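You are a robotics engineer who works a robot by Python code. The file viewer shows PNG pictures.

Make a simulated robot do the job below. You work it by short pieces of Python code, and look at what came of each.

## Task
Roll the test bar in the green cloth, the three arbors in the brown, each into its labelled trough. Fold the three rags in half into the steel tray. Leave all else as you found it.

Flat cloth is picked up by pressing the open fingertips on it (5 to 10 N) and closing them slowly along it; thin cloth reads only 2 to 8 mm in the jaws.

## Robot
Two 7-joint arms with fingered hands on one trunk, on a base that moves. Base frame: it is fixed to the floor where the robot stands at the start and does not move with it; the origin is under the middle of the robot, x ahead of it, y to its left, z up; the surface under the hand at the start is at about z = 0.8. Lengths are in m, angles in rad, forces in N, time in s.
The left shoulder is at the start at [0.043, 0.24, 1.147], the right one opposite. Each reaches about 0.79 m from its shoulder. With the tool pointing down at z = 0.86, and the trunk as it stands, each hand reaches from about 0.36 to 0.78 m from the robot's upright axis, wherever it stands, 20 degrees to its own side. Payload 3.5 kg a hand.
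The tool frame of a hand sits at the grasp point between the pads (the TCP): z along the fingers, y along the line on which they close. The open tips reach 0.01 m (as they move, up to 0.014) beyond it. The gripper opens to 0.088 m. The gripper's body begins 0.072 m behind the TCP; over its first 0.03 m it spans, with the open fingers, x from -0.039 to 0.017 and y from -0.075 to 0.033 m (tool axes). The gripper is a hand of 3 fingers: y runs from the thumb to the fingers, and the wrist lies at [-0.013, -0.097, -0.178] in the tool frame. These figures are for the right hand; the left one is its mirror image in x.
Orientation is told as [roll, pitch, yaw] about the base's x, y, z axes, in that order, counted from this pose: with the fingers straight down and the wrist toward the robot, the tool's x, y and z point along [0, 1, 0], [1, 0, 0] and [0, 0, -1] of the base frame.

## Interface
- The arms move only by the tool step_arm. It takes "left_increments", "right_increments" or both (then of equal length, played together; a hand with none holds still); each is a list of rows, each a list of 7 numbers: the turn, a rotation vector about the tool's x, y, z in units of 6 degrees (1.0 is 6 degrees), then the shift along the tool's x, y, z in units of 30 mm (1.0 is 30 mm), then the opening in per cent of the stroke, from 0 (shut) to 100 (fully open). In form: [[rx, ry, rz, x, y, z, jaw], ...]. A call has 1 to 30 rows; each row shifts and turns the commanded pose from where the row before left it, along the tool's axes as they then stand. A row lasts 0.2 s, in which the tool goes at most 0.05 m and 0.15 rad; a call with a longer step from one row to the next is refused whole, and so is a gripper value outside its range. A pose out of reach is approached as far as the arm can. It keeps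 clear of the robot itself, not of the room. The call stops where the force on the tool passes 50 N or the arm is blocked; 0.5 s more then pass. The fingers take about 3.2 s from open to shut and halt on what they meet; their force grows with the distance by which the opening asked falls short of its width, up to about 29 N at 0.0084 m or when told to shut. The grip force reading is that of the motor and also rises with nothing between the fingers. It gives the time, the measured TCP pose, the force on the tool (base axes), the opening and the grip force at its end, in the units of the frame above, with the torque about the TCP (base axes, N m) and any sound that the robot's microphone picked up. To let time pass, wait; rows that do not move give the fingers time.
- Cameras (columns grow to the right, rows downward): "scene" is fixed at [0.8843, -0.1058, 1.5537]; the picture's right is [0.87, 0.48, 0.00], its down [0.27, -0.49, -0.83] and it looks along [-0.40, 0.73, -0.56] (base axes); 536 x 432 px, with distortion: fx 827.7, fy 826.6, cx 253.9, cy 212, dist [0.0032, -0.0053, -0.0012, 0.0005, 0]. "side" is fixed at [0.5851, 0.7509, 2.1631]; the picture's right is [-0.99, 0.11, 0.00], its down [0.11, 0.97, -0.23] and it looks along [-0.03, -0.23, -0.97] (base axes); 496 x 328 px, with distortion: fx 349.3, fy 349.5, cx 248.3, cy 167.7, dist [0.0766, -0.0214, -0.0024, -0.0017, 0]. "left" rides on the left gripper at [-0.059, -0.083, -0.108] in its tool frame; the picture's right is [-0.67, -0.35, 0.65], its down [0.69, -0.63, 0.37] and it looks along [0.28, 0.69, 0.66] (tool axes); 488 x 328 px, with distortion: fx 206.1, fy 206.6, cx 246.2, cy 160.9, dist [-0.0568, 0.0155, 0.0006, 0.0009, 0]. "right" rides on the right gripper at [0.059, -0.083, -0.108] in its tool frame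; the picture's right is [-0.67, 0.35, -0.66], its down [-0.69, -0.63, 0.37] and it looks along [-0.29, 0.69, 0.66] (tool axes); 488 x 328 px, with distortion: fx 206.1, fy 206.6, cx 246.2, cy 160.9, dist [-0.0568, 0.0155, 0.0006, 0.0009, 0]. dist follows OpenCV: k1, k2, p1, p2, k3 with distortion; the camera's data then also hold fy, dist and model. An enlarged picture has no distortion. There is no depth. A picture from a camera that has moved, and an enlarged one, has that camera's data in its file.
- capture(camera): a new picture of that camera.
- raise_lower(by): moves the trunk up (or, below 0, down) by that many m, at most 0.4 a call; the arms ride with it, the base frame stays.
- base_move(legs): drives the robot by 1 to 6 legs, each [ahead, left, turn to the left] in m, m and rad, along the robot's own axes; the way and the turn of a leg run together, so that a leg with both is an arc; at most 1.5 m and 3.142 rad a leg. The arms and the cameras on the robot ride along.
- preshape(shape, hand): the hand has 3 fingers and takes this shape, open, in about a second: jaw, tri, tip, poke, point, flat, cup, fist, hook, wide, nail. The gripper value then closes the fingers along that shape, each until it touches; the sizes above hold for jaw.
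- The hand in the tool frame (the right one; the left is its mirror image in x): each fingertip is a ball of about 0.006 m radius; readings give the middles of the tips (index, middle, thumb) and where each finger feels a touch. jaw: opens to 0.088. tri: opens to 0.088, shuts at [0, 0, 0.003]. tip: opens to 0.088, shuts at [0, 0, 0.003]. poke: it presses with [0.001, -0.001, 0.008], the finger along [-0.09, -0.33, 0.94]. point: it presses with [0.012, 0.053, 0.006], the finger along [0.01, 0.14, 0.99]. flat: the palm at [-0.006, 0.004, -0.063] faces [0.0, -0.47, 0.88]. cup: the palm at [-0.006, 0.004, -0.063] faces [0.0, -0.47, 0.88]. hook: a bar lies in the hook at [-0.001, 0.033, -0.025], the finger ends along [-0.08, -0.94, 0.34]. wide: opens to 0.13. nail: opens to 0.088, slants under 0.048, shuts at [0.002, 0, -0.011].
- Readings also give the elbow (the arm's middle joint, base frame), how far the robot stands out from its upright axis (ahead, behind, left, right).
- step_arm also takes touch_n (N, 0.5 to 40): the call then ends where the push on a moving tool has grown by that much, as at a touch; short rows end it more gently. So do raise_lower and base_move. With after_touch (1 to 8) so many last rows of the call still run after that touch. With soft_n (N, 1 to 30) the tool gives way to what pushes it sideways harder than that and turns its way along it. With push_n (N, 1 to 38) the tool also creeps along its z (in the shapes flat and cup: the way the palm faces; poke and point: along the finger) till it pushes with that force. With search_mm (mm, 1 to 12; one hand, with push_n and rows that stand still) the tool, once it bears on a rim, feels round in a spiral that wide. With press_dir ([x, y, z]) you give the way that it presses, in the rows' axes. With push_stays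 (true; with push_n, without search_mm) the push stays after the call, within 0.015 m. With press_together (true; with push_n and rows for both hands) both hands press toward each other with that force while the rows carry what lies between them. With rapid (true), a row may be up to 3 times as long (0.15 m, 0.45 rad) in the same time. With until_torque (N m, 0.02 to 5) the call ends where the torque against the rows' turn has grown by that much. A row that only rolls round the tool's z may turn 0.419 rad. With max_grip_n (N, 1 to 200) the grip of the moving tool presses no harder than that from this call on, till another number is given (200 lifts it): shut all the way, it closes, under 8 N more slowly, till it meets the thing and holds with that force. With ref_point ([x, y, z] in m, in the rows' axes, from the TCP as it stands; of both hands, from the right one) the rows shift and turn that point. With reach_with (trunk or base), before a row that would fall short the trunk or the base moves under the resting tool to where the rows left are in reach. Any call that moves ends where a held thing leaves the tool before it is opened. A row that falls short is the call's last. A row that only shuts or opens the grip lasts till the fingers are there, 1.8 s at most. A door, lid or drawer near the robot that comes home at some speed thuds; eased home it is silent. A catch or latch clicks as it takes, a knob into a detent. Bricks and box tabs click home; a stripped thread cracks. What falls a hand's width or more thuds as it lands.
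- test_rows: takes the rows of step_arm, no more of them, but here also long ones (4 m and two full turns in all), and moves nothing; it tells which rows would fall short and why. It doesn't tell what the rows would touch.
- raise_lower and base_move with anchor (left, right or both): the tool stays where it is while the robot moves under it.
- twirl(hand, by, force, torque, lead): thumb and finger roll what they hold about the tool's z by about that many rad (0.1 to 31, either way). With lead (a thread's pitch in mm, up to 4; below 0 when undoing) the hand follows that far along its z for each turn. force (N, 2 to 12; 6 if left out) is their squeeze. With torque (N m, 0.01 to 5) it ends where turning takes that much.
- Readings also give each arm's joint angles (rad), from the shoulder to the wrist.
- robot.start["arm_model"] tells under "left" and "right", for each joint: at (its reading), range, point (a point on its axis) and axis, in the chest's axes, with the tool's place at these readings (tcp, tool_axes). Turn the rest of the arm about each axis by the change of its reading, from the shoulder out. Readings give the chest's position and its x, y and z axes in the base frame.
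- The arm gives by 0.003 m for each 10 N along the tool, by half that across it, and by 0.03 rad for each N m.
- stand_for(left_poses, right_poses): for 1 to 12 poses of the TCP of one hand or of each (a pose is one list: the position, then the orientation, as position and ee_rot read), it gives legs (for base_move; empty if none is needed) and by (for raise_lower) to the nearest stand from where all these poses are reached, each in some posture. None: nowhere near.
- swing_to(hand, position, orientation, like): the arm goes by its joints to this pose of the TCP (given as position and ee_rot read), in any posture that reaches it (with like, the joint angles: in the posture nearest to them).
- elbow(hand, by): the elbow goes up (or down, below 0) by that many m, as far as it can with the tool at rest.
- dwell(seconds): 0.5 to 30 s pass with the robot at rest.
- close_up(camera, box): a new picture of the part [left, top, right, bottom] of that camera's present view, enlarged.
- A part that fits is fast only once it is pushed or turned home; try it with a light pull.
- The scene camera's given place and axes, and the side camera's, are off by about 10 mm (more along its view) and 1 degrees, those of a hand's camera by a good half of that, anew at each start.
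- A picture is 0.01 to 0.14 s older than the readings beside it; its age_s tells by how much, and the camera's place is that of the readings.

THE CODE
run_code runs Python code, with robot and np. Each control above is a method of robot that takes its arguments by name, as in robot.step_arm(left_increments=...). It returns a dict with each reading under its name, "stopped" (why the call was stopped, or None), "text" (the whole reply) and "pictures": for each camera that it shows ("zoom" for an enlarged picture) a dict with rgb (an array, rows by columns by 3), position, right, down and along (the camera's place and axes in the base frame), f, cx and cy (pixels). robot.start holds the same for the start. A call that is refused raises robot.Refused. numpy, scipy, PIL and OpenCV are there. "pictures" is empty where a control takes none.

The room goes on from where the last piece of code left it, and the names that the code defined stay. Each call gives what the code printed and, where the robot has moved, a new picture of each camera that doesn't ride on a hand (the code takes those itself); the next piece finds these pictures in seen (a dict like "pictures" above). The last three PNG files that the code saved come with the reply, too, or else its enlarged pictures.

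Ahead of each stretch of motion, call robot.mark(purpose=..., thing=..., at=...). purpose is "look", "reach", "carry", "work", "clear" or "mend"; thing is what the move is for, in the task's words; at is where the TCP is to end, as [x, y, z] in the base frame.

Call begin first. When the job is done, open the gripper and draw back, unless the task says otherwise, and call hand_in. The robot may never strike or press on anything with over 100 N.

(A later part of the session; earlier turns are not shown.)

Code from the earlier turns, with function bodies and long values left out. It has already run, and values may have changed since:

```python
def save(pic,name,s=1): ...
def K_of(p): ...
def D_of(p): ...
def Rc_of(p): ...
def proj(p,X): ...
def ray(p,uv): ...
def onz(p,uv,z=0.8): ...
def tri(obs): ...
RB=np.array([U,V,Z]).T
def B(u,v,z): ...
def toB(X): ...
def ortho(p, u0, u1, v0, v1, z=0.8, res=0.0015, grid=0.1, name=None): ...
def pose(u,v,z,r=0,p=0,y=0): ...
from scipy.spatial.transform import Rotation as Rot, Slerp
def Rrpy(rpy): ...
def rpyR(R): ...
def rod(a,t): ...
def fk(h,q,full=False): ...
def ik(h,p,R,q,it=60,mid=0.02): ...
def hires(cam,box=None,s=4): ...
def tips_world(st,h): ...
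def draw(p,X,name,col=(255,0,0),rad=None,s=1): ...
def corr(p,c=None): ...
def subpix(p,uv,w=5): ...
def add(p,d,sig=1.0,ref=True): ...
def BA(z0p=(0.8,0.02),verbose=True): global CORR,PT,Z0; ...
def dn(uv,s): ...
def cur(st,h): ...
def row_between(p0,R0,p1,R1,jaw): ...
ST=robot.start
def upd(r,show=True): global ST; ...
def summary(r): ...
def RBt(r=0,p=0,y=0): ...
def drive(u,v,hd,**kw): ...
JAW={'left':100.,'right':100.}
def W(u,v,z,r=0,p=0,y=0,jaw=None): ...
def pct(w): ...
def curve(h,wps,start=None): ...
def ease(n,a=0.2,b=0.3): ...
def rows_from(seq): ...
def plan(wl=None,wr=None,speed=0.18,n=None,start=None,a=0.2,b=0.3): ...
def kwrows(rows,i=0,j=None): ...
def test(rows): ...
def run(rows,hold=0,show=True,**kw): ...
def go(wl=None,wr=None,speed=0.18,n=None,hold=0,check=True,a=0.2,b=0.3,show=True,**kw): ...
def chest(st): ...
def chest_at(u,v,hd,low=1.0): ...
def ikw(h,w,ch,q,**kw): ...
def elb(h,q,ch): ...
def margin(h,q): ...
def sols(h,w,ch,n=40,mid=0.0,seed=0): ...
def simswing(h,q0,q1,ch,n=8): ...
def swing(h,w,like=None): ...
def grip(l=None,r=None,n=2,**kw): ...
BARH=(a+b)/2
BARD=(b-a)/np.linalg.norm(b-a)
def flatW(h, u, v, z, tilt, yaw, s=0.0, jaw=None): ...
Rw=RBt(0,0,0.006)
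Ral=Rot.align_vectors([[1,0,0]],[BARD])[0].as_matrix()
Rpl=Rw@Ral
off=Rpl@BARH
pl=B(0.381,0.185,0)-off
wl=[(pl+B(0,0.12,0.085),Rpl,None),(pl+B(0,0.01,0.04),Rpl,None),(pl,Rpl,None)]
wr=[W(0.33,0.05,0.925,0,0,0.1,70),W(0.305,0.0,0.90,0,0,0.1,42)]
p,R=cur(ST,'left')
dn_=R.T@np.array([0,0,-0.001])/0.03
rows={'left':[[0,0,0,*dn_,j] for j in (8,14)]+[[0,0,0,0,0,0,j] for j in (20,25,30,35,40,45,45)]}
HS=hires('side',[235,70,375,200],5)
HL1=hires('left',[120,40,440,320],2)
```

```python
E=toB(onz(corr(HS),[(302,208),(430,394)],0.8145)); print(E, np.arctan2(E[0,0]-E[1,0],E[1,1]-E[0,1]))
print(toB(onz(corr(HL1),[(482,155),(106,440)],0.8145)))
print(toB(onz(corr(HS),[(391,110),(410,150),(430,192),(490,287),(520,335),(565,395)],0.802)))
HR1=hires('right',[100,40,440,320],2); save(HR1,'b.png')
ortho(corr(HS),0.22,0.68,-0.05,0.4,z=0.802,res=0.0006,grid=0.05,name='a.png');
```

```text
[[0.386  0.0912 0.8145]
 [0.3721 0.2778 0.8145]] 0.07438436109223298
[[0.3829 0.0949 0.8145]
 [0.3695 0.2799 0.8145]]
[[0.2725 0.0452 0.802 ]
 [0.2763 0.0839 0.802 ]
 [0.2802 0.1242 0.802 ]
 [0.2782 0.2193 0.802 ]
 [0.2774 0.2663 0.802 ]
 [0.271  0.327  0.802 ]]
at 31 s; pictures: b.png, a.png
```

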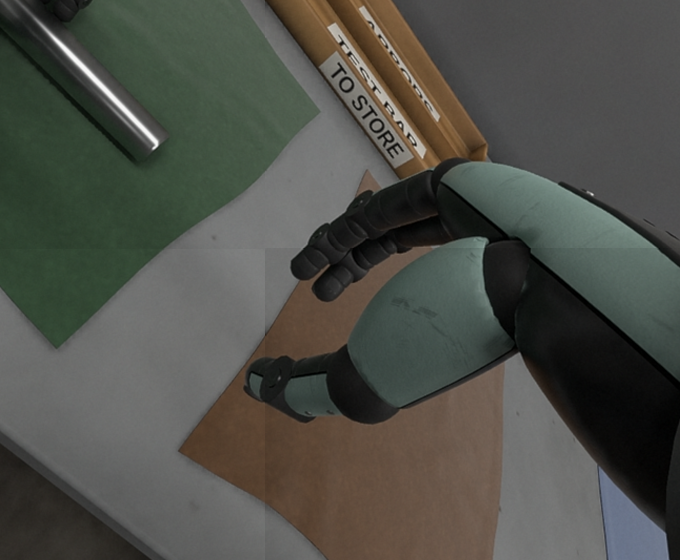

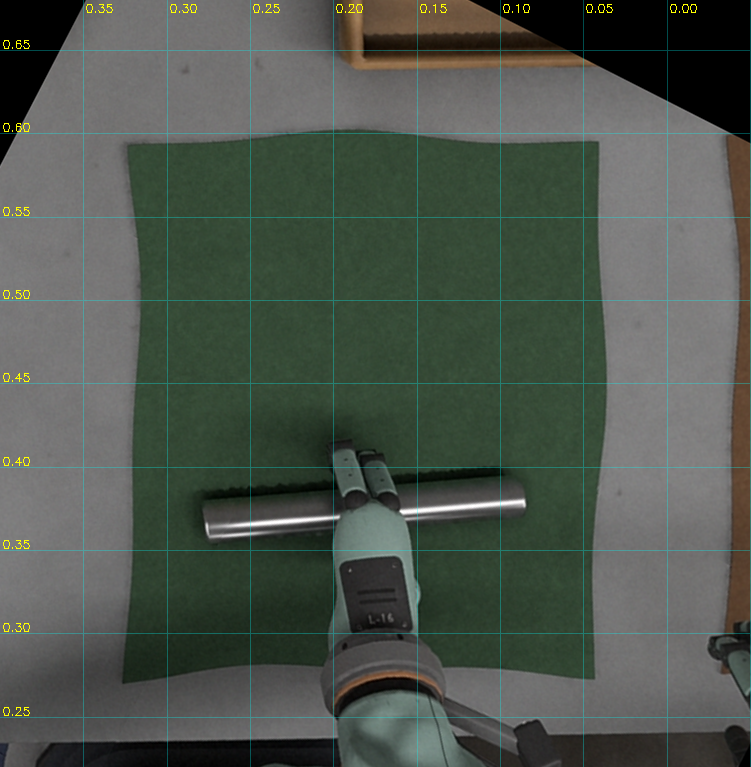

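```python
robot.mark(purpose='reach',thing='green cloth',at=B(0.3075,0.30,0.812).tolist())
wl=[W(0.376,0.189,0.845,-0.05,0,0.11,45),W(0.35,0.23,0.868,0,-0.03,0.05,42),W(0.312,0.295,0.845,0,-0.06,0.0,40),W(0.3075,0.30,0.8145,0,-0.06,0.0,40)]
wr=[W(0.307,0.06,0.85,0,-0.06,0.0,40),W(0.3085,0.068,0.8145,0,-0.06,0.0,40)]
go(wl,wr,speed=0.13,hold=2)
grip(40,40,n=5,push_n=7)
for h in JAW: print(h,toB(tips_world(ST,h)),ST.get(h+'_mean force'))
HL1=hires('left',[170,90,370,290],3); save(HL1,'a.png')
HR1=hires('right',[120,90,320,290],3); save(HR1,'b.png')
```

```text
12 rows: ['right hand would fall short: row 7, 8, 9, 10, 11 (row 7: joint 5 at its end (1 is at the shoulder); short by 0.009 m and 0.0 rad; another posture of the arm reaches the last pose; with reach_with the robot looks for a place from which the rows are in reach)']
Traceback (most recent call last):
  File "code24", line 5, in <module>
    go(wl,wr,speed=0.13,hold=2)
    ~~^^^^^^^^^^^^^^^^^^^^^^^^^
  File "code12", line 48, in go
    if check and not test(rows): raise RuntimeError('not in reach')
                                 ^^^^^^^^^^^^^^^^^^^^^^^^^^^^^^^^^^
RuntimeError: not in reach
at 31 s; pictures: scene, side
```

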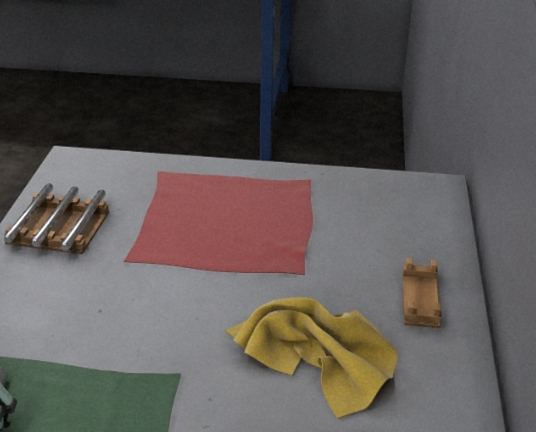

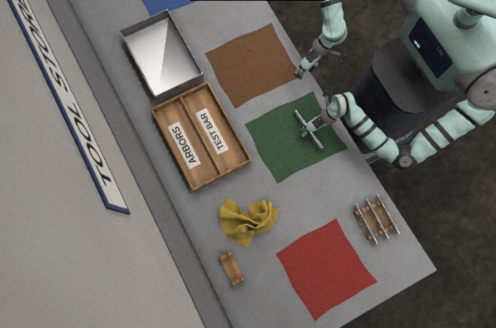

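```python
ch=chest(ST); q0=np.array(ST['right_joint angles'])
pre=W(0.307,0.045,0.90,0,-0.06,0.0)
ss=sols('right',pre,ch,40,mid=0.0)
for q in ss: print(q.round(2),elb('right',q,ch).round(2),round(margin('right',q),2))
q1,e=ikw('right',pre,ch,(1.2,0.9,-1.3,2.2,0.9,-1.6,2.0),mid=0); print(q1.round(2),e); simswing('right',q0,q1,ch,10)
q1b,e=ikw('right',pre,ch,(1.9,1.0,-2.0,2.2,0.9,-1.1,2.2),mid=0); print(q1b.round(2),e); simswing('right',q0,q1b,ch,10)
```

```text
[ 0.46 -0.36 -0.01  2.28  0.39 -2.26  0.67] [0.01 0.06 0.86] 0.04
[ 0.57  0.29 -0.32  2.29  1.06 -2.5   1.55] [ 0.07 -0.11  0.86] 0.22
[ 0.83  0.78 -0.68  2.31  2.82  2.21 -2.78] [ 0.12 -0.22  0.96] 0.04
[ 1.02  0.95 -0.91  2.32  1.25 -2.02  2.04] [ 0.14 -0.25  1.03] 0.2
[ 1.34  1.09 -1.29  2.33  1.22 -1.76  2.16] [ 0.16 -0.25  1.11] 0.19
[ 1.68  1.11 -1.68  2.33  1.16 -1.54  2.28] [ 0.17 -0.23  1.18] 0.18
[ 2.04  1.02 -2.09  2.32 -2.8   1.29 -1.43] [ 0.18 -0.19  1.25] 0.07
[ 1.28  1.07 -1.21  2.32  1.23 -1.81  2.14] 9.963542933466894e-13
   [ 0.301 -0.003  0.904] [ 0.  -0.   0.1] elb [ 0.13 -0.26  1.23] wr [ 0.21 -0.03  1.08]
   [0.249 0.067 0.899] [ 0.44  0.36 -0.1 ] elb [ 0.14 -0.26  1.22] wr [ 0.2  -0.02  1.08]
   [0.216 0.132 0.929] [ 0.82  0.84 -0.21] elb [ 0.15 -0.26  1.21] wr [ 0.2  -0.01  1.08]
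   [0.214 0.179 0.979] [1.49 1.37 0.04] elb [ 0.15 -0.25  1.2 ] wr [0.2  0.   1.07]
   [0.242 0.201 1.025] [-2.23  1.15  2.22] elb [ 0.16 -0.25  1.18] wr [0.2  0.01 1.07]
   [0.287 0.197 1.05 ] [-1.85  0.57  2.18] elb [ 0.16 -0.25  1.17] wr [0.2  0.01 1.07]
   [0.33  0.175 1.046] [-1.53  0.05  1.95] elb [ 0.16 -0.25  1.15] wr [0.2  0.02 1.07]
   [0.358 0.142 1.018] [-1.11 -0.34  1.54] elb [ 0.16 -0.25  1.14] wr [0.2  0.02 1.07]
   [0.362 0.106 0.976] [-0.59 -0.47  0.96] elb [ 0.16 -0.25  1.12] wr [0.2  0.03 1.07]
   [0.343 0.073 0.934] [-0.17 -0.32  0.41] elb [ 0.16 -0.25  1.11] wr [0.2  0.03 1.07]
   [0.307 0.045 0.9  ] [ 0.   -0.06  0.  ] elb [ 0.16 -0.25  1.09] wr [0.2  0.03 1.07]
[ 1.98  1.04 -2.02  2.32  1.09 -1.34  2.4 ] 2.814245547306357e-13
   [ 0.301 -0.003  0.904] [ 0.  -0.   0.1] elb [ 0.13 -0.26  1.23] wr [ 0.21 -0.03  1.08]
   [0.254 0.049 0.896] [ 0.37  0.35 -0.18] elb [ 0.14 -0.25  1.23] wr [ 0.21 -0.02  1.08]
   [0.224 0.099 0.912] [ 0.59  0.8  -0.47] elb [ 0.14 -0.25  1.23] wr [ 0.21 -0.01  1.08]
   [0.217 0.139 0.94 ] [ 0.37  1.28 -1.11] elb [ 0.15 -0.24  1.23] wr [ 0.21 -0.01  1.08]
   [0.233 0.165 0.966] [-1.3   1.19  3.09] elb [ 0.15 -0.24  1.24] wr [ 0.2  -0.    1.08]
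   [0.261 0.172 0.979] [-1.38  0.68  2.56] elb [ 0.16 -0.23  1.24] wr [0.2  0.   1.08]
   [0.29  0.164 0.978] [-1.18  0.21  2.18] elb [ 0.16 -0.23  1.24] wr [0.2  0.01 1.08]
   [0.313 0.145 0.964] [-0.87 -0.13  1.71] elb [ 0.17 -0.22  1.24] wr [0.2  0.02 1.07]
   [0.324 0.117 0.943] [-0.48 -0.28  1.14] elb [ 0.17 -0.21  1.24] wr [0.2  0.02 1.07]
   [0.322 0.083 0.92 ] [-0.15 -0.22  0.54] elb [ 0.17 -0.21  1.24] wr [0.2  0.03 1.07]
   [0.307 0.045 0.9  ] [-0.   -0.06 -0.  ] elb [ 0.18 -0.2   1.24] wr [0.2  0.03 1.07]
at 31 s; pictures: none, as the robot has not moved
```

```python
go(wl,None,speed=0.13)
pre=W(0.31,0.015,0.885,0,-0.06,0.0)
ch=chest(ST); q0=np.array(ST['right_joint angles'])
q1,e=ikw('right',pre,ch,(1.55,1.1,-1.55,2.33,1.18,-1.6,2.25),mid=0); print(q1.round(2),e); simswing('right',q0,q1,ch,8)
try: swing('right',pre,q1)
except robot.Refused as e: print('refused',e)
```

```text
12 rows: ['every row is in reach']
t=34.3 stopped: None
  left pos [0.3073 0.2995 0.8135] rpy [-0.    -0.058  0.001] F [-0.7  0.2 -0.4] T [-0.06 -0.02  0.13] w 0.0364 gf 0.0 q [ 0.83  0.76 -0.97  2.17  0.91 -1.91  1.92]
  right pos [ 0.3032 -0.0004  0.9023] rpy [ 0.003 -0.002  0.097] F [-1.7 -0.2 -0.8] T [ 0.11 -0.31 -0.05] w 0.0374 gf 0.1 q [ 1.93  1.29 -2.    2.35 -2.72  1.14 -1.72]
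  base [-0.1475  0.185 ] 0.007 chest [-0.1263  0.185   1.1268] pitch 0.169 [-0.205, 0.25]
  > left joints allow a turn about the tool's z of: [5.411, -0.698]
[ 1.5   1.2  -1.56  2.33  1.08 -1.51  2.15] 1.1141887409529112e-13
   [ 0.301 -0.002  0.904] [ 0.  -0.   0.1] elb [ 0.13 -0.26  1.23] wr [ 0.21 -0.02  1.08]
   [0.243 0.068 0.899] [ 0.48  0.46 -0.2 ] elb [ 0.14 -0.26  1.22] wr [ 0.21 -0.02  1.08]
   [0.218 0.131 0.935] [ 0.81  1.07 -0.46] elb [ 0.14 -0.26  1.21] wr [ 0.2  -0.02  1.07]
   [0.236 0.167 0.982] [-1.81  1.38  2.71] elb [ 0.14 -0.26  1.2 ] wr [ 0.2  -0.01  1.07]
   [0.281 0.17  1.009] [-1.66  0.68  2.33] elb [ 0.15 -0.26  1.19] wr [ 0.2  -0.01  1.07]
   [0.327 0.144 1.003] [-1.33  0.07  1.95] elb [ 0.15 -0.26  1.18] wr [ 0.2  -0.01  1.06]
   [0.351 0.103 0.97 ] [-0.82 -0.33  1.36] elb [ 0.15 -0.26  1.17] wr [ 0.2  -0.    1.06]
   [0.344 0.058 0.925] [-0.27 -0.33  0.62] elb [ 0.15 -0.26  1.16] wr [0.2  0.   1.06]
   [0.31  0.015 0.885] [-0.   -0.06 -0.  ] elb [ 0.15 -0.26  1.15] wr [0.2  0.   1.06]
t=38.3 stopped: None
  left pos [0.3073 0.2995 0.8134] rpy [-0.    -0.058  0.003] F [ 0.2 -0.8 -2.4] T [ 0.12 -0.05  0.09] w 0.0364 gf 0.1 q [ 0.83  0.76 -0.98  2.17  0.9  -1.9   1.92]
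  right pos [0.3095 0.0156 0.885 ] rpy [ 0.003 -0.059  0.001] F [-0.6 -0.1 -0.7] T [ 0.09 -0.1  -0.1 ] w 0.0374 gf 0.1 q [ 1.48  1.21 -1.53  2.34  1.08 -1.52  2.15]
  base [-0.1475  0.185 ] 0.007 chest [-0.1266  0.185   1.1278] pitch 0.167 [-0.205, 0.25]
at 38 s; pictures: scene, side
```

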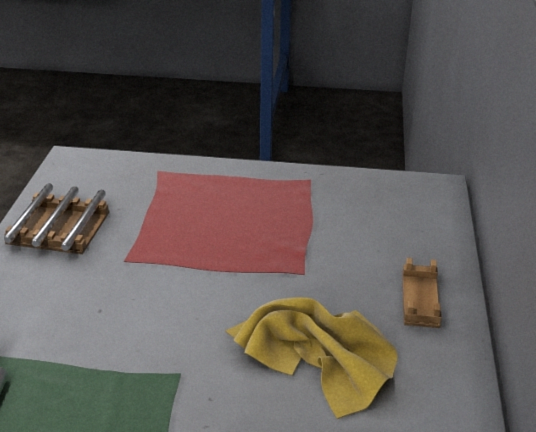

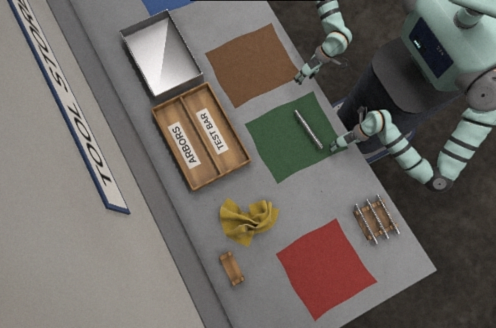

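```python
robot.mark(purpose='reach',thing='green cloth',at=B(0.3085,0.068,0.812).tolist())
go(None,[W(0.3085,0.06,0.845,0,-0.06,0.0,41),W(0.3085,0.068,0.814,0,-0.06,0.0,41)],speed=0.13)
grip(40,41,n=5,push_n=7)
for h in JAW: print(h,toB(tips_world(ST,h)),ST.get(h+'_mean force'))
HL1=hires('left',[170,90,370,290],3); save(HL1,'a.png')
HR1=hires('right',[120,90,320,290],3); save(HR1,'b.png')
```

```text
5 rows: ['every row is in reach']
t=40.2 stopped: None
  left pos [0.3073 0.2997 0.8134] rpy [-0.002 -0.058  0.003] F [ 0.2 -0.4 -2. ] T [ 0.05 -0.03  0.01] w 0.0364 gf 0.0 q [ 0.83  0.76 -0.98  2.17  0.9  -1.9   1.92]
  right pos [0.3088 0.0669 0.8137] rpy [ 0.002 -0.059  0.001] F [-1.1 -0.4 -0.2] T [ 0.07 -0.15 -0.07] w 0.0374 gf 0.0 q [ 1.35  0.94 -1.58  2.19  0.94 -1.62  2.29]
  base [-0.1475  0.185 ] 0.007 chest [-0.1266  0.1852  1.1278] pitch 0.167 [-0.205, 0.25]
  > right joints allow a turn about the tool's z of: [0.524, -1.396]
t=41.7 stopped: None
  left pos [0.3076 0.2991 0.8119] rpy [ 0.    -0.059  0.001] F [-1.3 -0.9  9.4] T [-0.04  0.19  0.13] w 0.0355 gf 0.1 q [ 0.82  0.76 -0.98  2.15  0.89 -1.89  1.91]
  right pos [0.3092 0.0672 0.8121] rpy [ 0.002 -0.056  0.001] F [-2.  -3.6  7.9] T [ 0.28 -0.13  0.03] w 0.0373 gf 0.1 q [ 1.35  0.94 -1.58  2.17  0.94 -1.61  2.27]
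  base [-0.1475  0.185 ] 0.006 chest [-0.1292  0.1849  1.128 ] pitch 0.165 [-0.205, 0.25]
  > left joints allow a turn about the tool's z of: [5.411, -0.698]
  > right joints allow a turn about the tool's z of: [0.524, -1.396]
left [[0.3308 0.2939 0.8102]
 [0.3316 0.3083 0.8099]
 [0.2825 0.2987 0.8074]] [-0.19, -0.73, 6.73]
right [[0.3348 0.0723 0.8107]
 [0.334  0.0584 0.8104]
 [0.2852 0.0659 0.8074]] [-0.71, -2.67, 5.55]
at 42 s; pictures: scene, side, a.png, b.png
```

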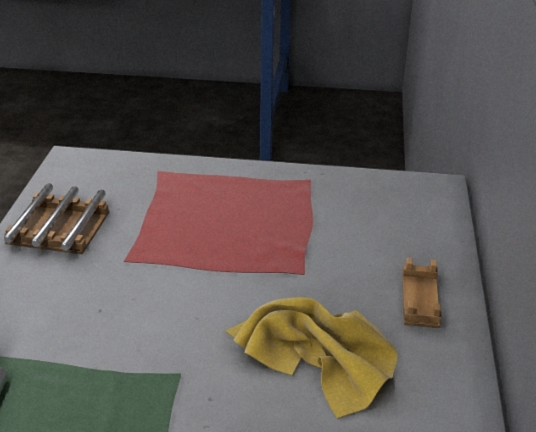

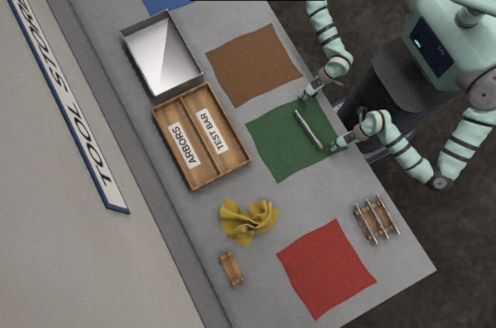

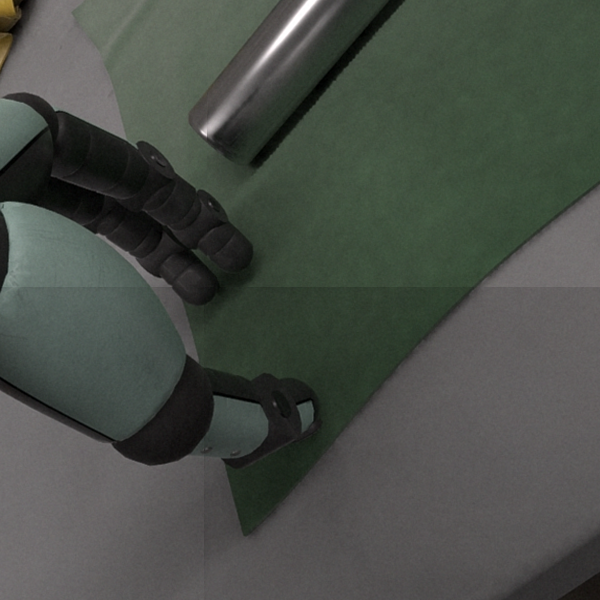

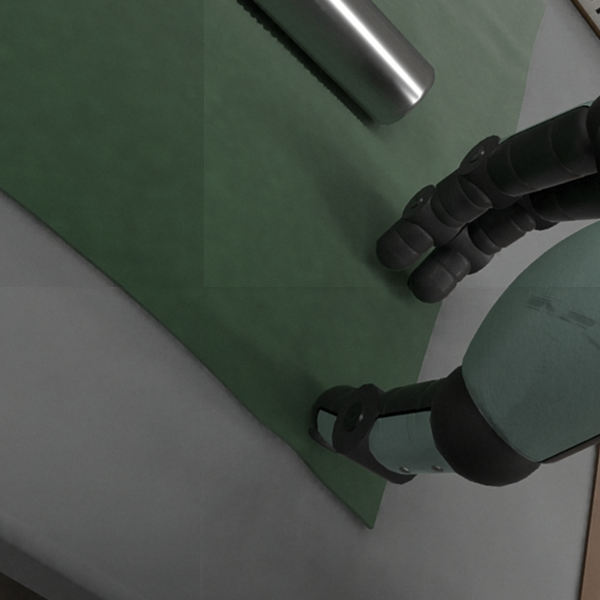

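```python
robot.mark(purpose='work',thing='green cloth',at=B(0.325,0.30,0.812).tolist())
def pinchrows(j0,fwd,n=9,pre=None):
    rows=[] if pre is None else list(pre)
    for j in np.linspace(j0,0,n+1)[1:]: rows.append([0,0,0,0,fwd/n/0.03,0,float(j)])
    return rows+[[0,0,0,0,0,0,0.]]*3
rows={h:pinchrows(j,0.016,pre=[[0.26,0,0,0,0,0.0006/0.03,j]]*2) for h,j in (('left',40),('right',41))}
run(rows,push_n=7)
for h in JAW: print(h,toB(tips_world(ST,h)),ST.get(h+'_mean force'))
HL1=hires('left',[170,90,370,290],3); save(HL1,'a.png')
HR1=hires('right',[120,90,320,290],3); save(HR1,'b.png')
HS=hires('side',[235,70,375,200],5); save(HS,'c.png')
```

```text
t=44.7 stopped: None
  left pos [0.3238 0.2997 0.81  ] rpy [-0.    -0.018  0.001] F [-2.2 -1.3  8. ] T [ 0.02 -0.08  0.2 ] w 0.005 gf 29.2 q [ 0.86  0.75 -0.96  2.08  0.95 -1.85  1.85]
  right pos [0.3249 0.0676 0.8093] rpy [-0.003 -0.007  0.004] F [-2.   0.6  6.3] T [-0.   -0.29 -0.08] w 0.0076 gf 28.8 q [ 1.37  0.93 -1.56  2.09  1.   -1.52  2.17]
  base [-0.1474  0.1849] 0.007 chest [-0.1292  0.1853  1.1279] pitch 0.165 [-0.205, 0.25]
  > left joints allow a turn about the tool's z of: [5.411, -0.698]
  > right joints allow a turn about the tool's z of: [0.698, -1.047]
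left [[0.3317 0.2934 0.8066]
 [0.3293 0.3091 0.8086]
 [0.3218 0.2978 0.8098]] [-1.81, -2.05, 8.05]
right [[0.3316 0.0725 0.808 ]
 [0.333  0.0581 0.8074]
 [0.3247 0.0682 0.8111]] [-2.22, -0.39, 6.55]
at 45 s; pictures: scene, side, a.png, b.png, c.png
```

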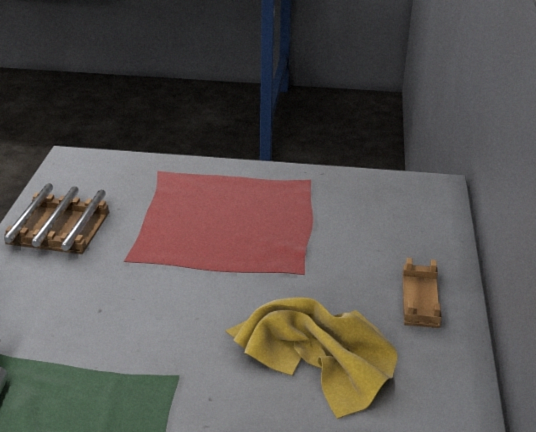

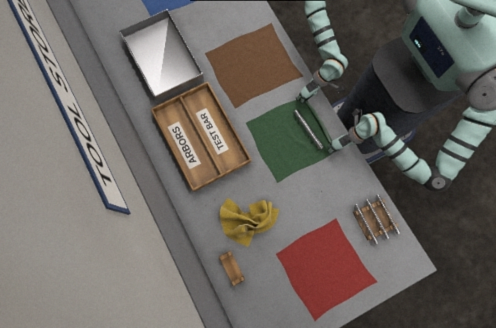

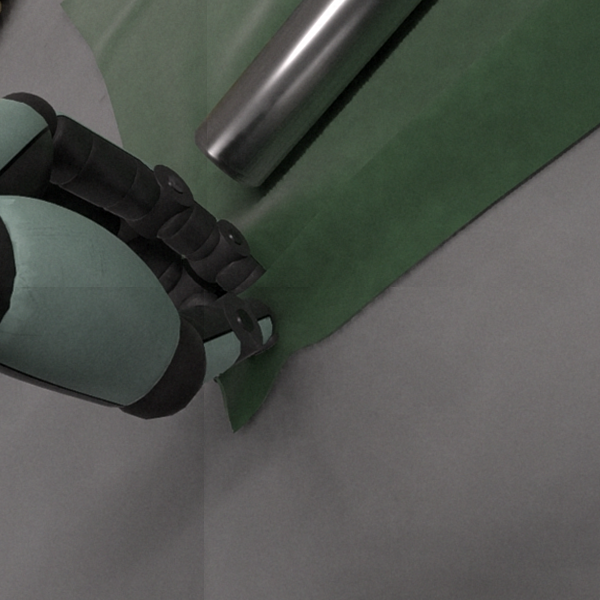

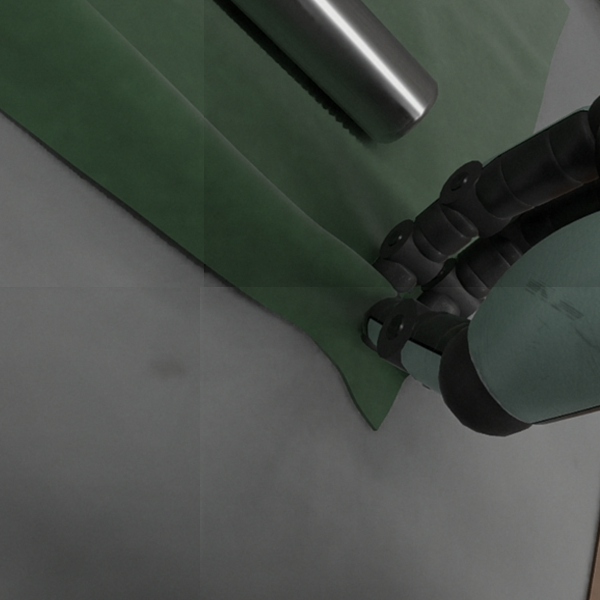

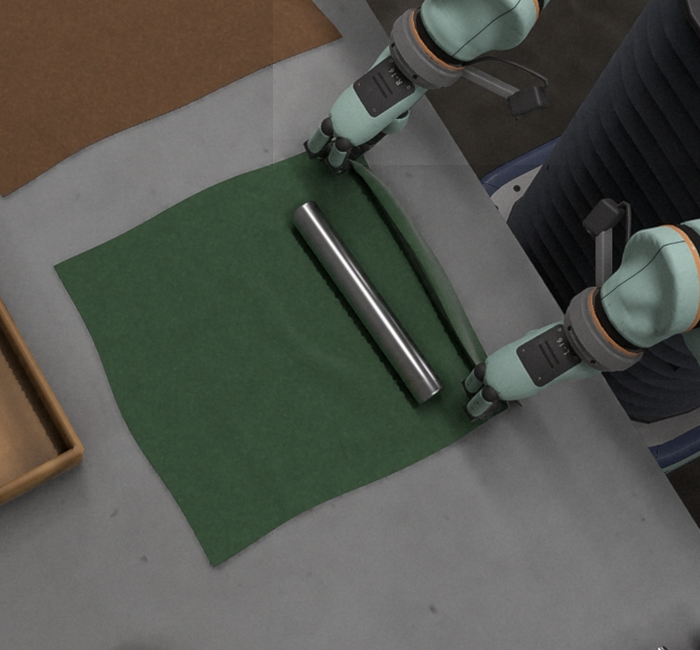

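```python
robot.mark(purpose='work',thing='green cloth',at=B(0.418,0.30,0.828).tolist())
wl=[W(0.334,0.30,0.832,0,0.1,0),W(0.36,0.301,0.845,0,0.22,0),W(0.39,0.301,0.843,0,0.35,0),W(0.418,0.301,0.830,0,0.45,0)]
wr=[W(0.338,0.067,0.836,0,0.1,0),W(0.372,0.066,0.851,0,0.22,0),W(0.412,0.066,0.846,0,0.35,0),W(0.445,0.066,0.827,0,0.45,0)]
go(wl,wr,n=16,hold=2)
def look(side=None,l=True,r=True,lb=[150,40,450,320],rb=[40,40,340,320],s=2.5):
    global HS,HL1,HR1
    ims=[]
    if l: HL1=hires('left',lb,s); ims.append(HL1['rgb'])
    if r: HR1=hires('right',rb,s); ims.append(HR1['rgb'])
    if ims: save({'rgb':np.concatenate(ims,1)},'a.png')
    if side: HS=hires('side',side,6); save(HS,'b.png')
look([235,70,375,200])
```

```text
16 rows: ['every row is in reach']
t=48.7 stopped: None
  left pos [0.4189 0.3006 0.8251] rpy [-0.002  0.459 -0.001] F [-0.8 -1.8 -1.8] T [-0.06 -0.08 -0.04] w 0.0004 gf 29.0 q [ 1.18  0.56 -0.84  1.31  1.55 -1.89  1.42]
  right pos [0.4465 0.0648 0.8231] rpy [-0.002  0.449 -0.004] F [ 0.4  1.9 -1.4] T [-0.    0.04 -0.13] w 0.0023 gf 29.1 q [ 1.5   0.67 -1.42  1.18  1.79 -1.42  1.28]
  base [-0.1475  0.185 ] 0.007 chest [-0.1252  0.1853  1.1278] pitch 0.169 [-0.205, 0.25]
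  > left joints allow a turn about the tool's z of: [1.396, -1.222]
  > right joints allow a turn about the tool's z of: [1.047, -1.222]
at 49 s; pictures: scene, side, a.png, b.png
```

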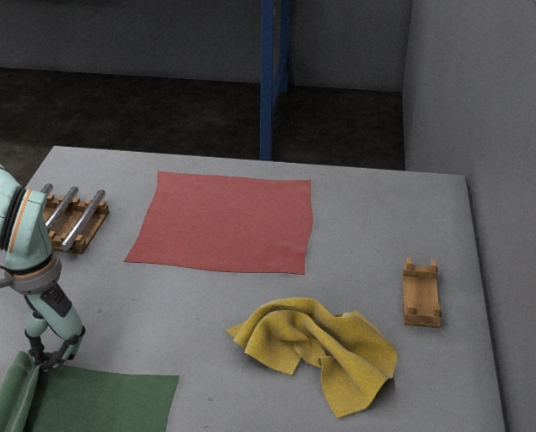

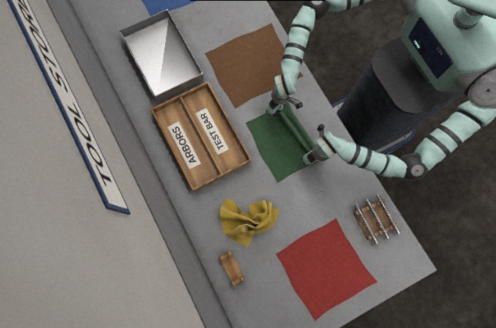

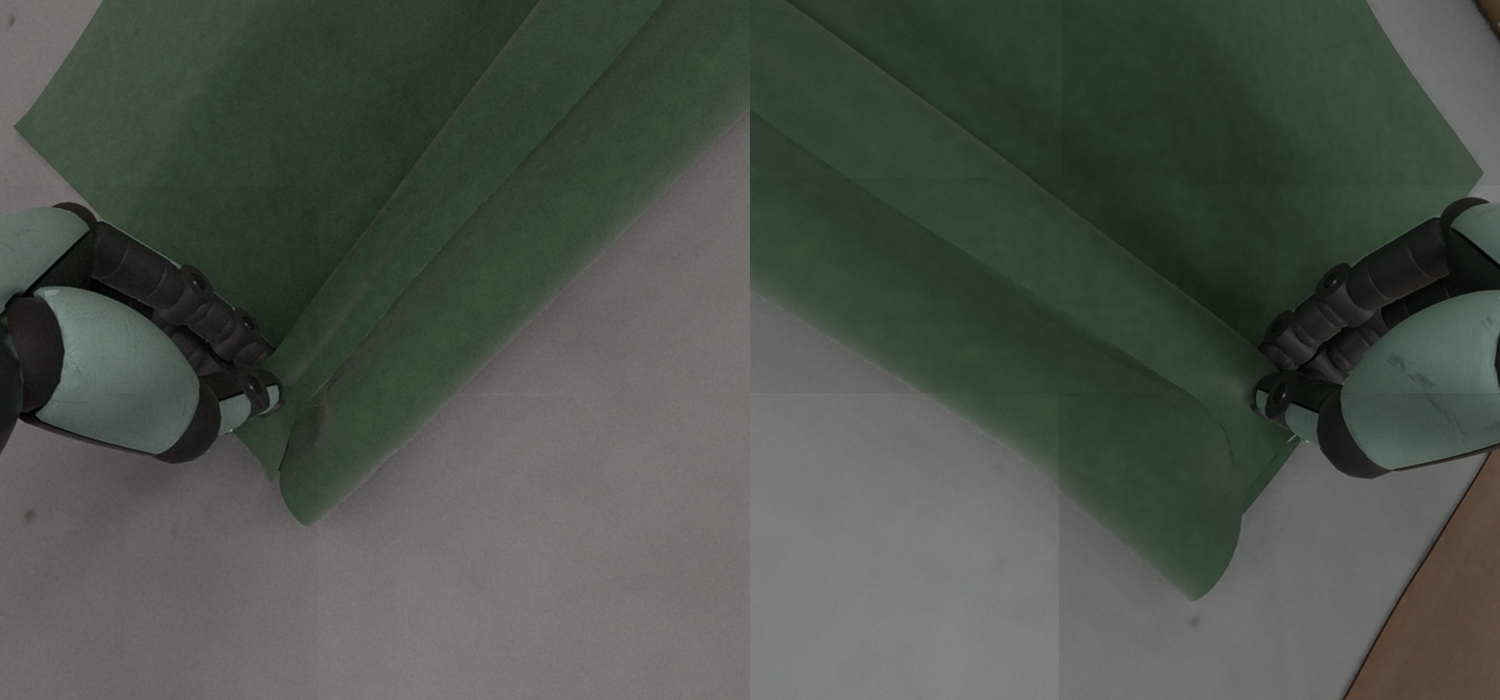

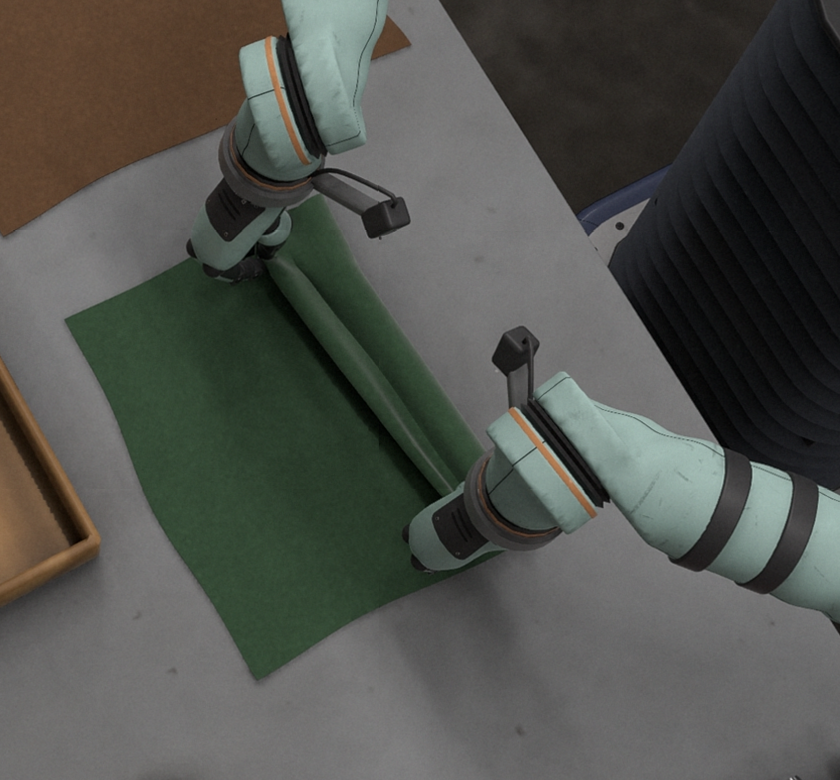

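```python
robot.mark(purpose='clear',thing='green cloth',at=B(0.38,0.26,0.90).tolist())
fl=flatW('left',0.395,0.24,0.885,0.09,-0.33); fr=flatW('right',0.405,0.128,0.885,0.09,0.37)
print(toB(fl[0]),toB(fr[0]))
wl=[W(0.424,0.305,0.842,0,0.42,0,36),W(0.42,0.305,0.885,0,0.25,-0.05,40),(fl[0],fl[1],40)]
wr=[W(0.451,0.06,0.840,0,0.42,0,36),W(0.44,0.06,0.885,0,0.25,0.05,40),(fr[0],fr[1],40)]
rows,seq=plan(wl,wr,speed=0.16)
for h in rows: 
    for r in rows[h]: r[6]=max(r[6],32)
    rows[h]=[[0,0,0,0,0,0,j] for j in (10,20,28)]+rows[h]
if test(rows):
    run(rows); look([235,70,375,200])
```

```text
[0.3299 0.2623 0.8335] [0.3409 0.1031 0.8335]
18 rows: ['every row is in reach']
t=54.0 stopped: None
  left pos [0.3293 0.262  0.8335] rpy [-0.002 -0.396 -0.334] F [-0.2  0.6 -1.7] T [-0.17 -0.14  0.01] w 0.0342 gf 0.2 q [ 0.7   0.77 -0.95  2.19  0.37 -1.37  1.48]
  right pos [0.34   0.1031 0.8345] rpy [ 0.007 -0.398  0.362] F [-2.1 -2.2  1.2] T [ 0.14 -0.16  0.12] w 0.0344 gf 0.1 q [ 1.15  0.98 -1.45  2.18  0.34 -1.28  1.95]
  base [-0.1475  0.185 ] 0.007 chest [-0.1264  0.1852  1.127 ] pitch 0.168 [-0.205, 0.25]
  > left joints allow a turn about the tool's z of: [3.491, -1.222]
  > right joints allow a turn about the tool's z of: [1.745, -3.84]
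at 54 s; pictures: scene, side, a.png, b.png
```

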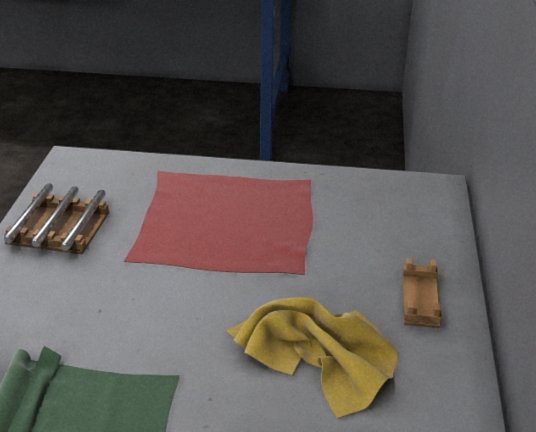

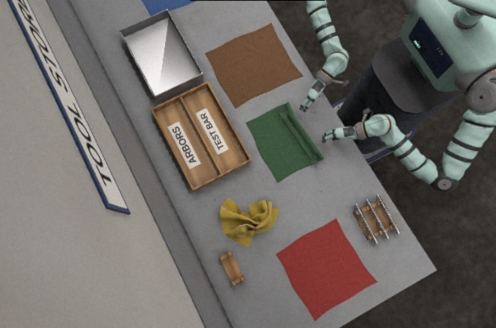

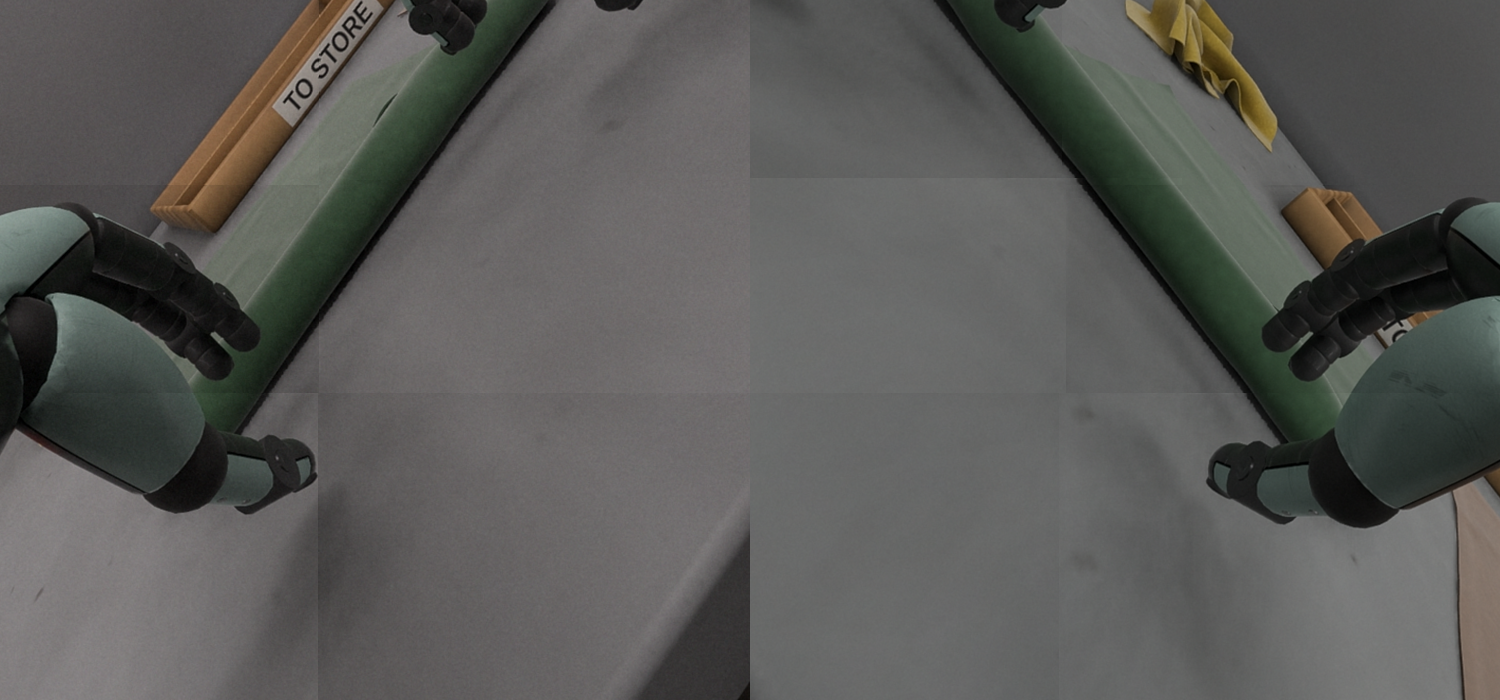

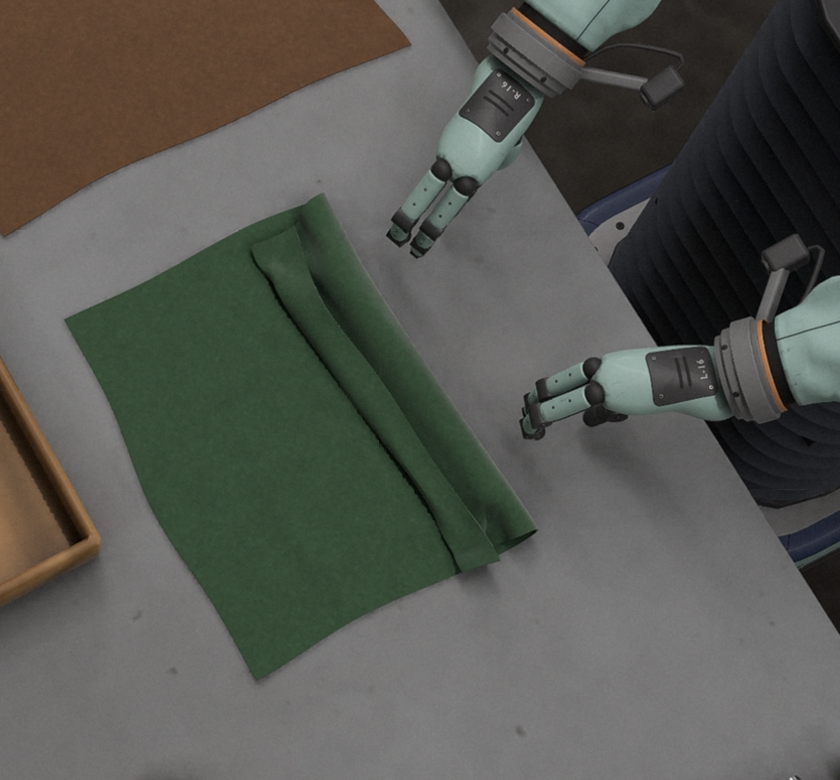

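```python
robot.mark(purpose='reach',thing='test bar in the green cloth',at=B(0.345,0.26,0.785).tolist())
upd(robot.preshape(shape='flat',hand='left'),False); upd(robot.preshape(shape='flat',hand='right'))
JAW={'left':100.,'right':100.}
for h in JAW: print(h,ST[h+'_fingertips'],toB(tips_world(ST,h)))
HL1=hires('left',[100,0,488,328],2); HR1=hires('right',[0,0,388,328],2); save({'rgb':np.concatenate([HL1['rgb'],HR1['rgb']],1)},'a.png')
HS=hires('side',[235,70,395,200],6); ortho(corr(HS),0.15,0.68,-0.05,0.42,z=0.82,res=0.0006,grid=0.05,name='b.png')
z=robot.close_up(camera='scene',box=[0,325,130,432])['pictures']['zoom']; z['cam']='scene'; save(z,'c.png',1.5)
```

```text
t=55.8 stopped: None
  left pos [0.3294 0.2622 0.8335] rpy [-0.    -0.396 -0.333] F [-0.3  0.6 -1.7] T [-0.18 -0.15 -0.01] w 0.0 gf 0.0 q [ 0.7   0.77 -0.95  2.19  0.37 -1.37  1.48]
  right pos [0.3401 0.1031 0.8347] rpy [ 0.007 -0.398  0.362] F [-2.1 -2.2  1.2] T [ 0.15 -0.13  0.14] w 0.0806 gf 0.1 q [ 1.15  0.98 -1.45  2.18  0.34 -1.28  1.95]
  base [-0.1475  0.185 ] 0.007 chest [-0.1265  0.1852  1.1269] pitch 0.168 [-0.205, 0.25]
left [[-0.0103, 0.0812, -0.0203], [0.0091, 0.089, -0.0162], [-0.0339, 0.0479, -0.0391]] [[0.3894 0.2306 0.8836]
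 [0.404  0.246  0.8828]
 [0.3458 0.2207 0.8881]]
right [[0.0093, 0.0786, -0.0179], [-0.0085, 0.0827, -0.0101], [0.038, 0.0443, -0.0379]] [[0.3981 0.1349 0.8817]
 [0.4108 0.1207 0.876 ]
 [0.3511 0.1476 0.8871]]
at 56 s; pictures: scene, side, a.png, b.png, c.png
```

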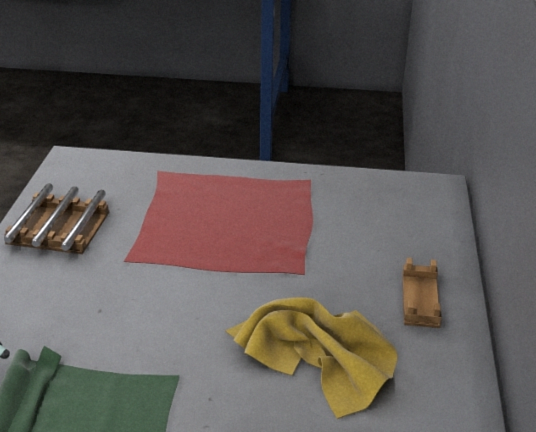

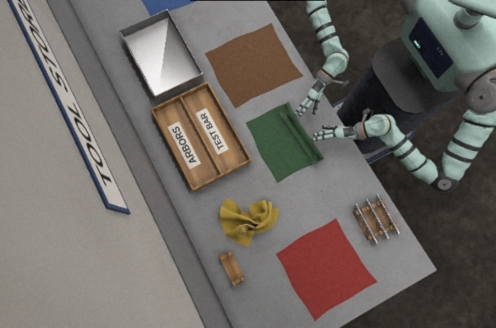

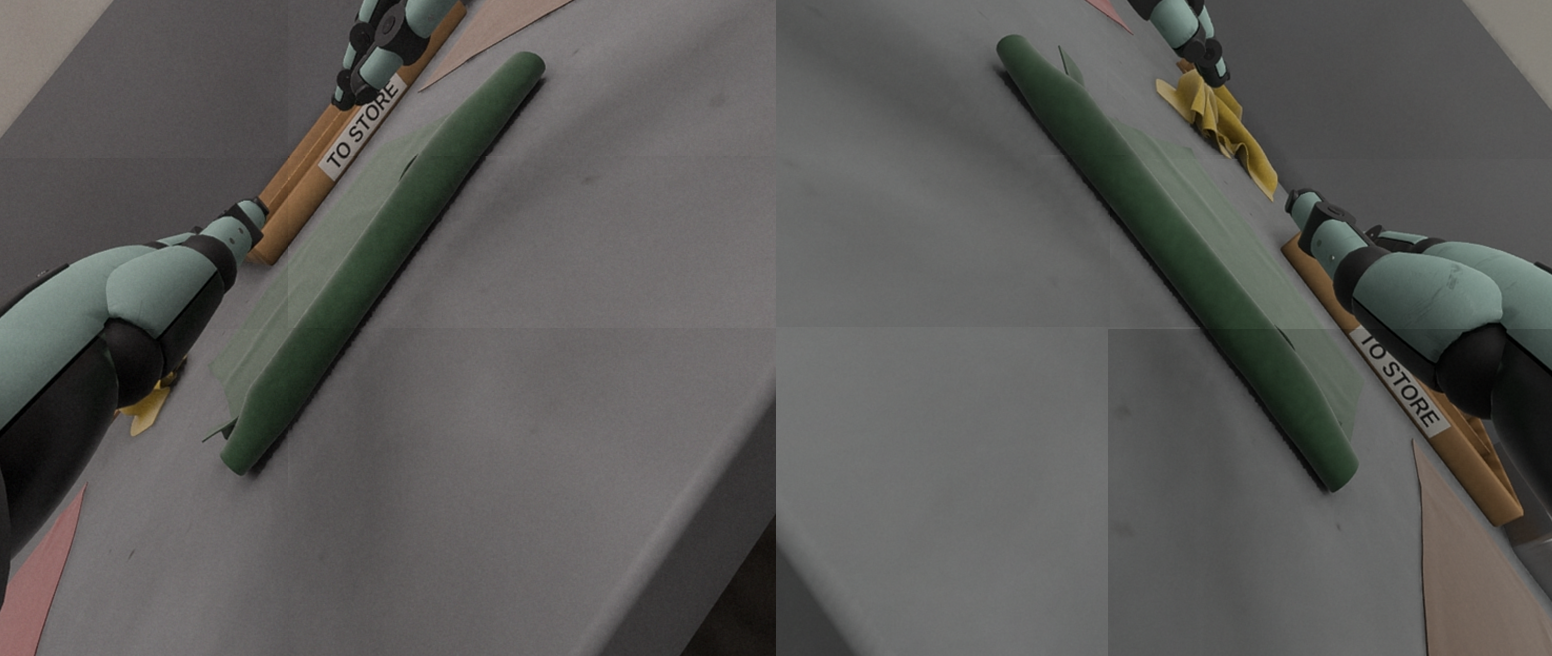

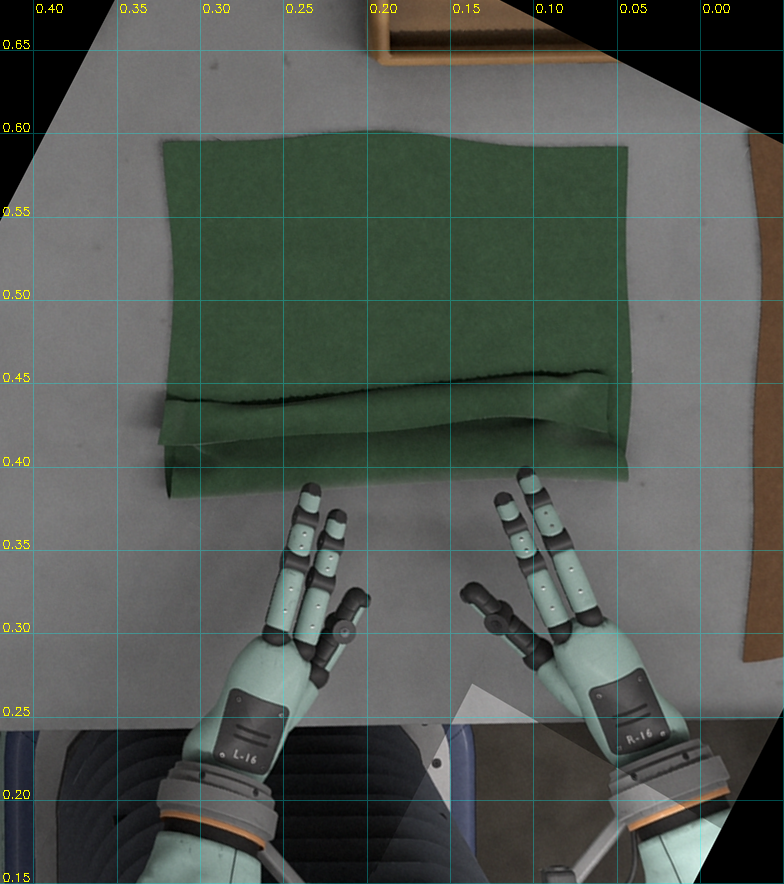

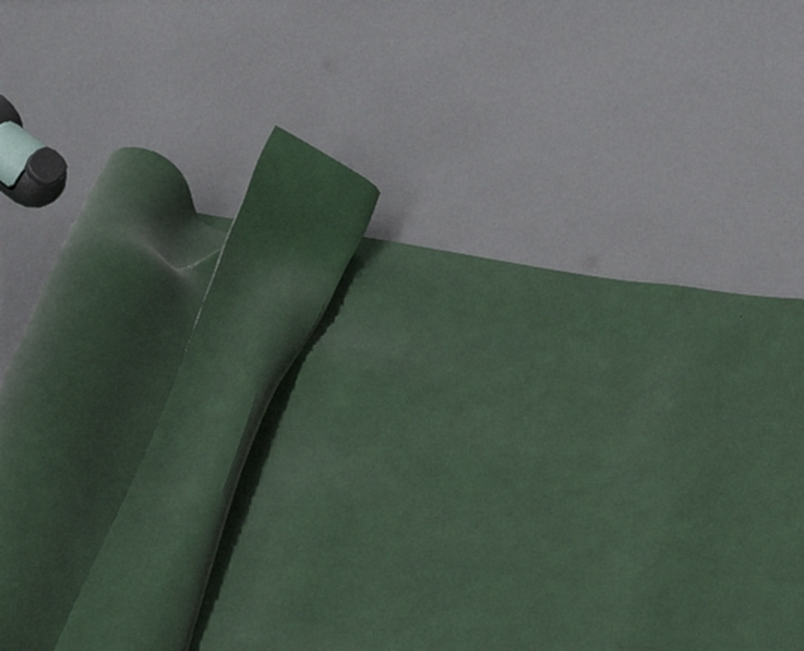

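```python
def shift(h,du,dv,dz,jaw=None):
    p,R=cur(ST,h); return (p+B(du,dv,dz),R,jaw)
def linrows(h,d,n,jaw=None,a=0.15,b=0.15):
    p,R=cur(ST,h); s=np.diff(ease(n,a,b)); dl=R.T@B(*d)/0.03; j=JAW[h] if jaw is None else jaw
    return [[0,0,0,*(dl*k),j] for k in s]
go([shift('left',0.014,0,-0.02),shift('left',0.018,0,-0.043)],[shift('right',0.01,0,-0.02),shift('right',0.012,0,-0.044)],n=5)
robot.mark(purpose='work',thing='test bar in the green cloth',at=toB(ST['left_position']).tolist() and (np.array(ST['left_position'])+B(0.12,0.007,-0.01)).tolist())
grip(100,100,n=5,push_n=5)
for h in JAW: print(h,toB(tips_world(ST,h)),ST.get(h+'_touch'))
HL1=hires('left',[100,0,400,300],2.5); HR1=hires('right',[88,0,388,300],2.5); save({'rgb':np.concatenate([HL1['rgb'],HR1['rgb']],1)},'a.png')
z=robot.close_up(camera='scene',box=[0,325,130,432])['pictures']['zoom']; z['cam']='scene'; save(z,'c.png',1.5)
```

```text
5 rows: ['every row is in reach']
t=57.3 stopped: None
  left pos [0.3474 0.2626 0.7903] rpy [-0.    -0.396 -0.333] F [ 0.7  0.2 -0.6] T [-0.04  0.04  0.01] w 0.0806 gf 0.0 q [ 0.68  0.73 -0.98  2.03  0.24 -1.2   1.46]
  right pos [0.3522 0.1033 0.7904] rpy [ 0.007 -0.398  0.362] F [-3.2 -2.8  0.5] T [ 0.21 -0.31  0.02] w 0.0806 gf 0.0 q [ 1.08  0.91 -1.47  2.04  0.2  -1.18  1.94]
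  base [-0.1475  0.185 ] 0.007 chest [-0.1265  0.1852  1.127 ] pitch 0.168 [-0.205, 0.25]
  > left joints allow a turn about the tool's z of: [3.665, -1.396]
  > right joints allow a turn about the tool's z of: [1.92, -4.189]
t=58.6 stopped: None
  left pos [0.3469 0.263  0.7802] rpy [-0.    -0.396 -0.333] F [ 0.4  0.4 -0.2] T [-0.05  0.02  0.1 ] w 0.0806 gf 0.2 q [ 0.66  0.72 -0.99  2.01  0.21 -1.17  1.46]
  right pos [0.3523 0.1028 0.7852] rpy [ 0.007 -0.398  0.362] F [-2.1 -2.   1.2] T [ 0.17 -0.13  0.05] w 0.0806 gf 0.0 q [ 1.07  0.9  -1.47  2.02  0.18 -1.17  1.94]
  base [-0.1475  0.185 ] 0.007 chest [-0.1264  0.1851  1.1269] pitch 0.168 [-0.205, 0.25]
  > left joints allow a turn about the tool's z of: [3.84, -1.396]
  > right joints allow a turn about the tool's z of: [1.92, -4.189]
left [[0.4064 0.2335 0.8299]
 [0.4215 0.2468 0.8295]
 [0.3633 0.2215 0.8348]] None
right [[0.4107 0.1352 0.8364]
 [0.4268 0.1212 0.8346]
 [0.3666 0.1443 0.8398]] None
at 59 s; pictures: scene, side, a.png, c.png
```

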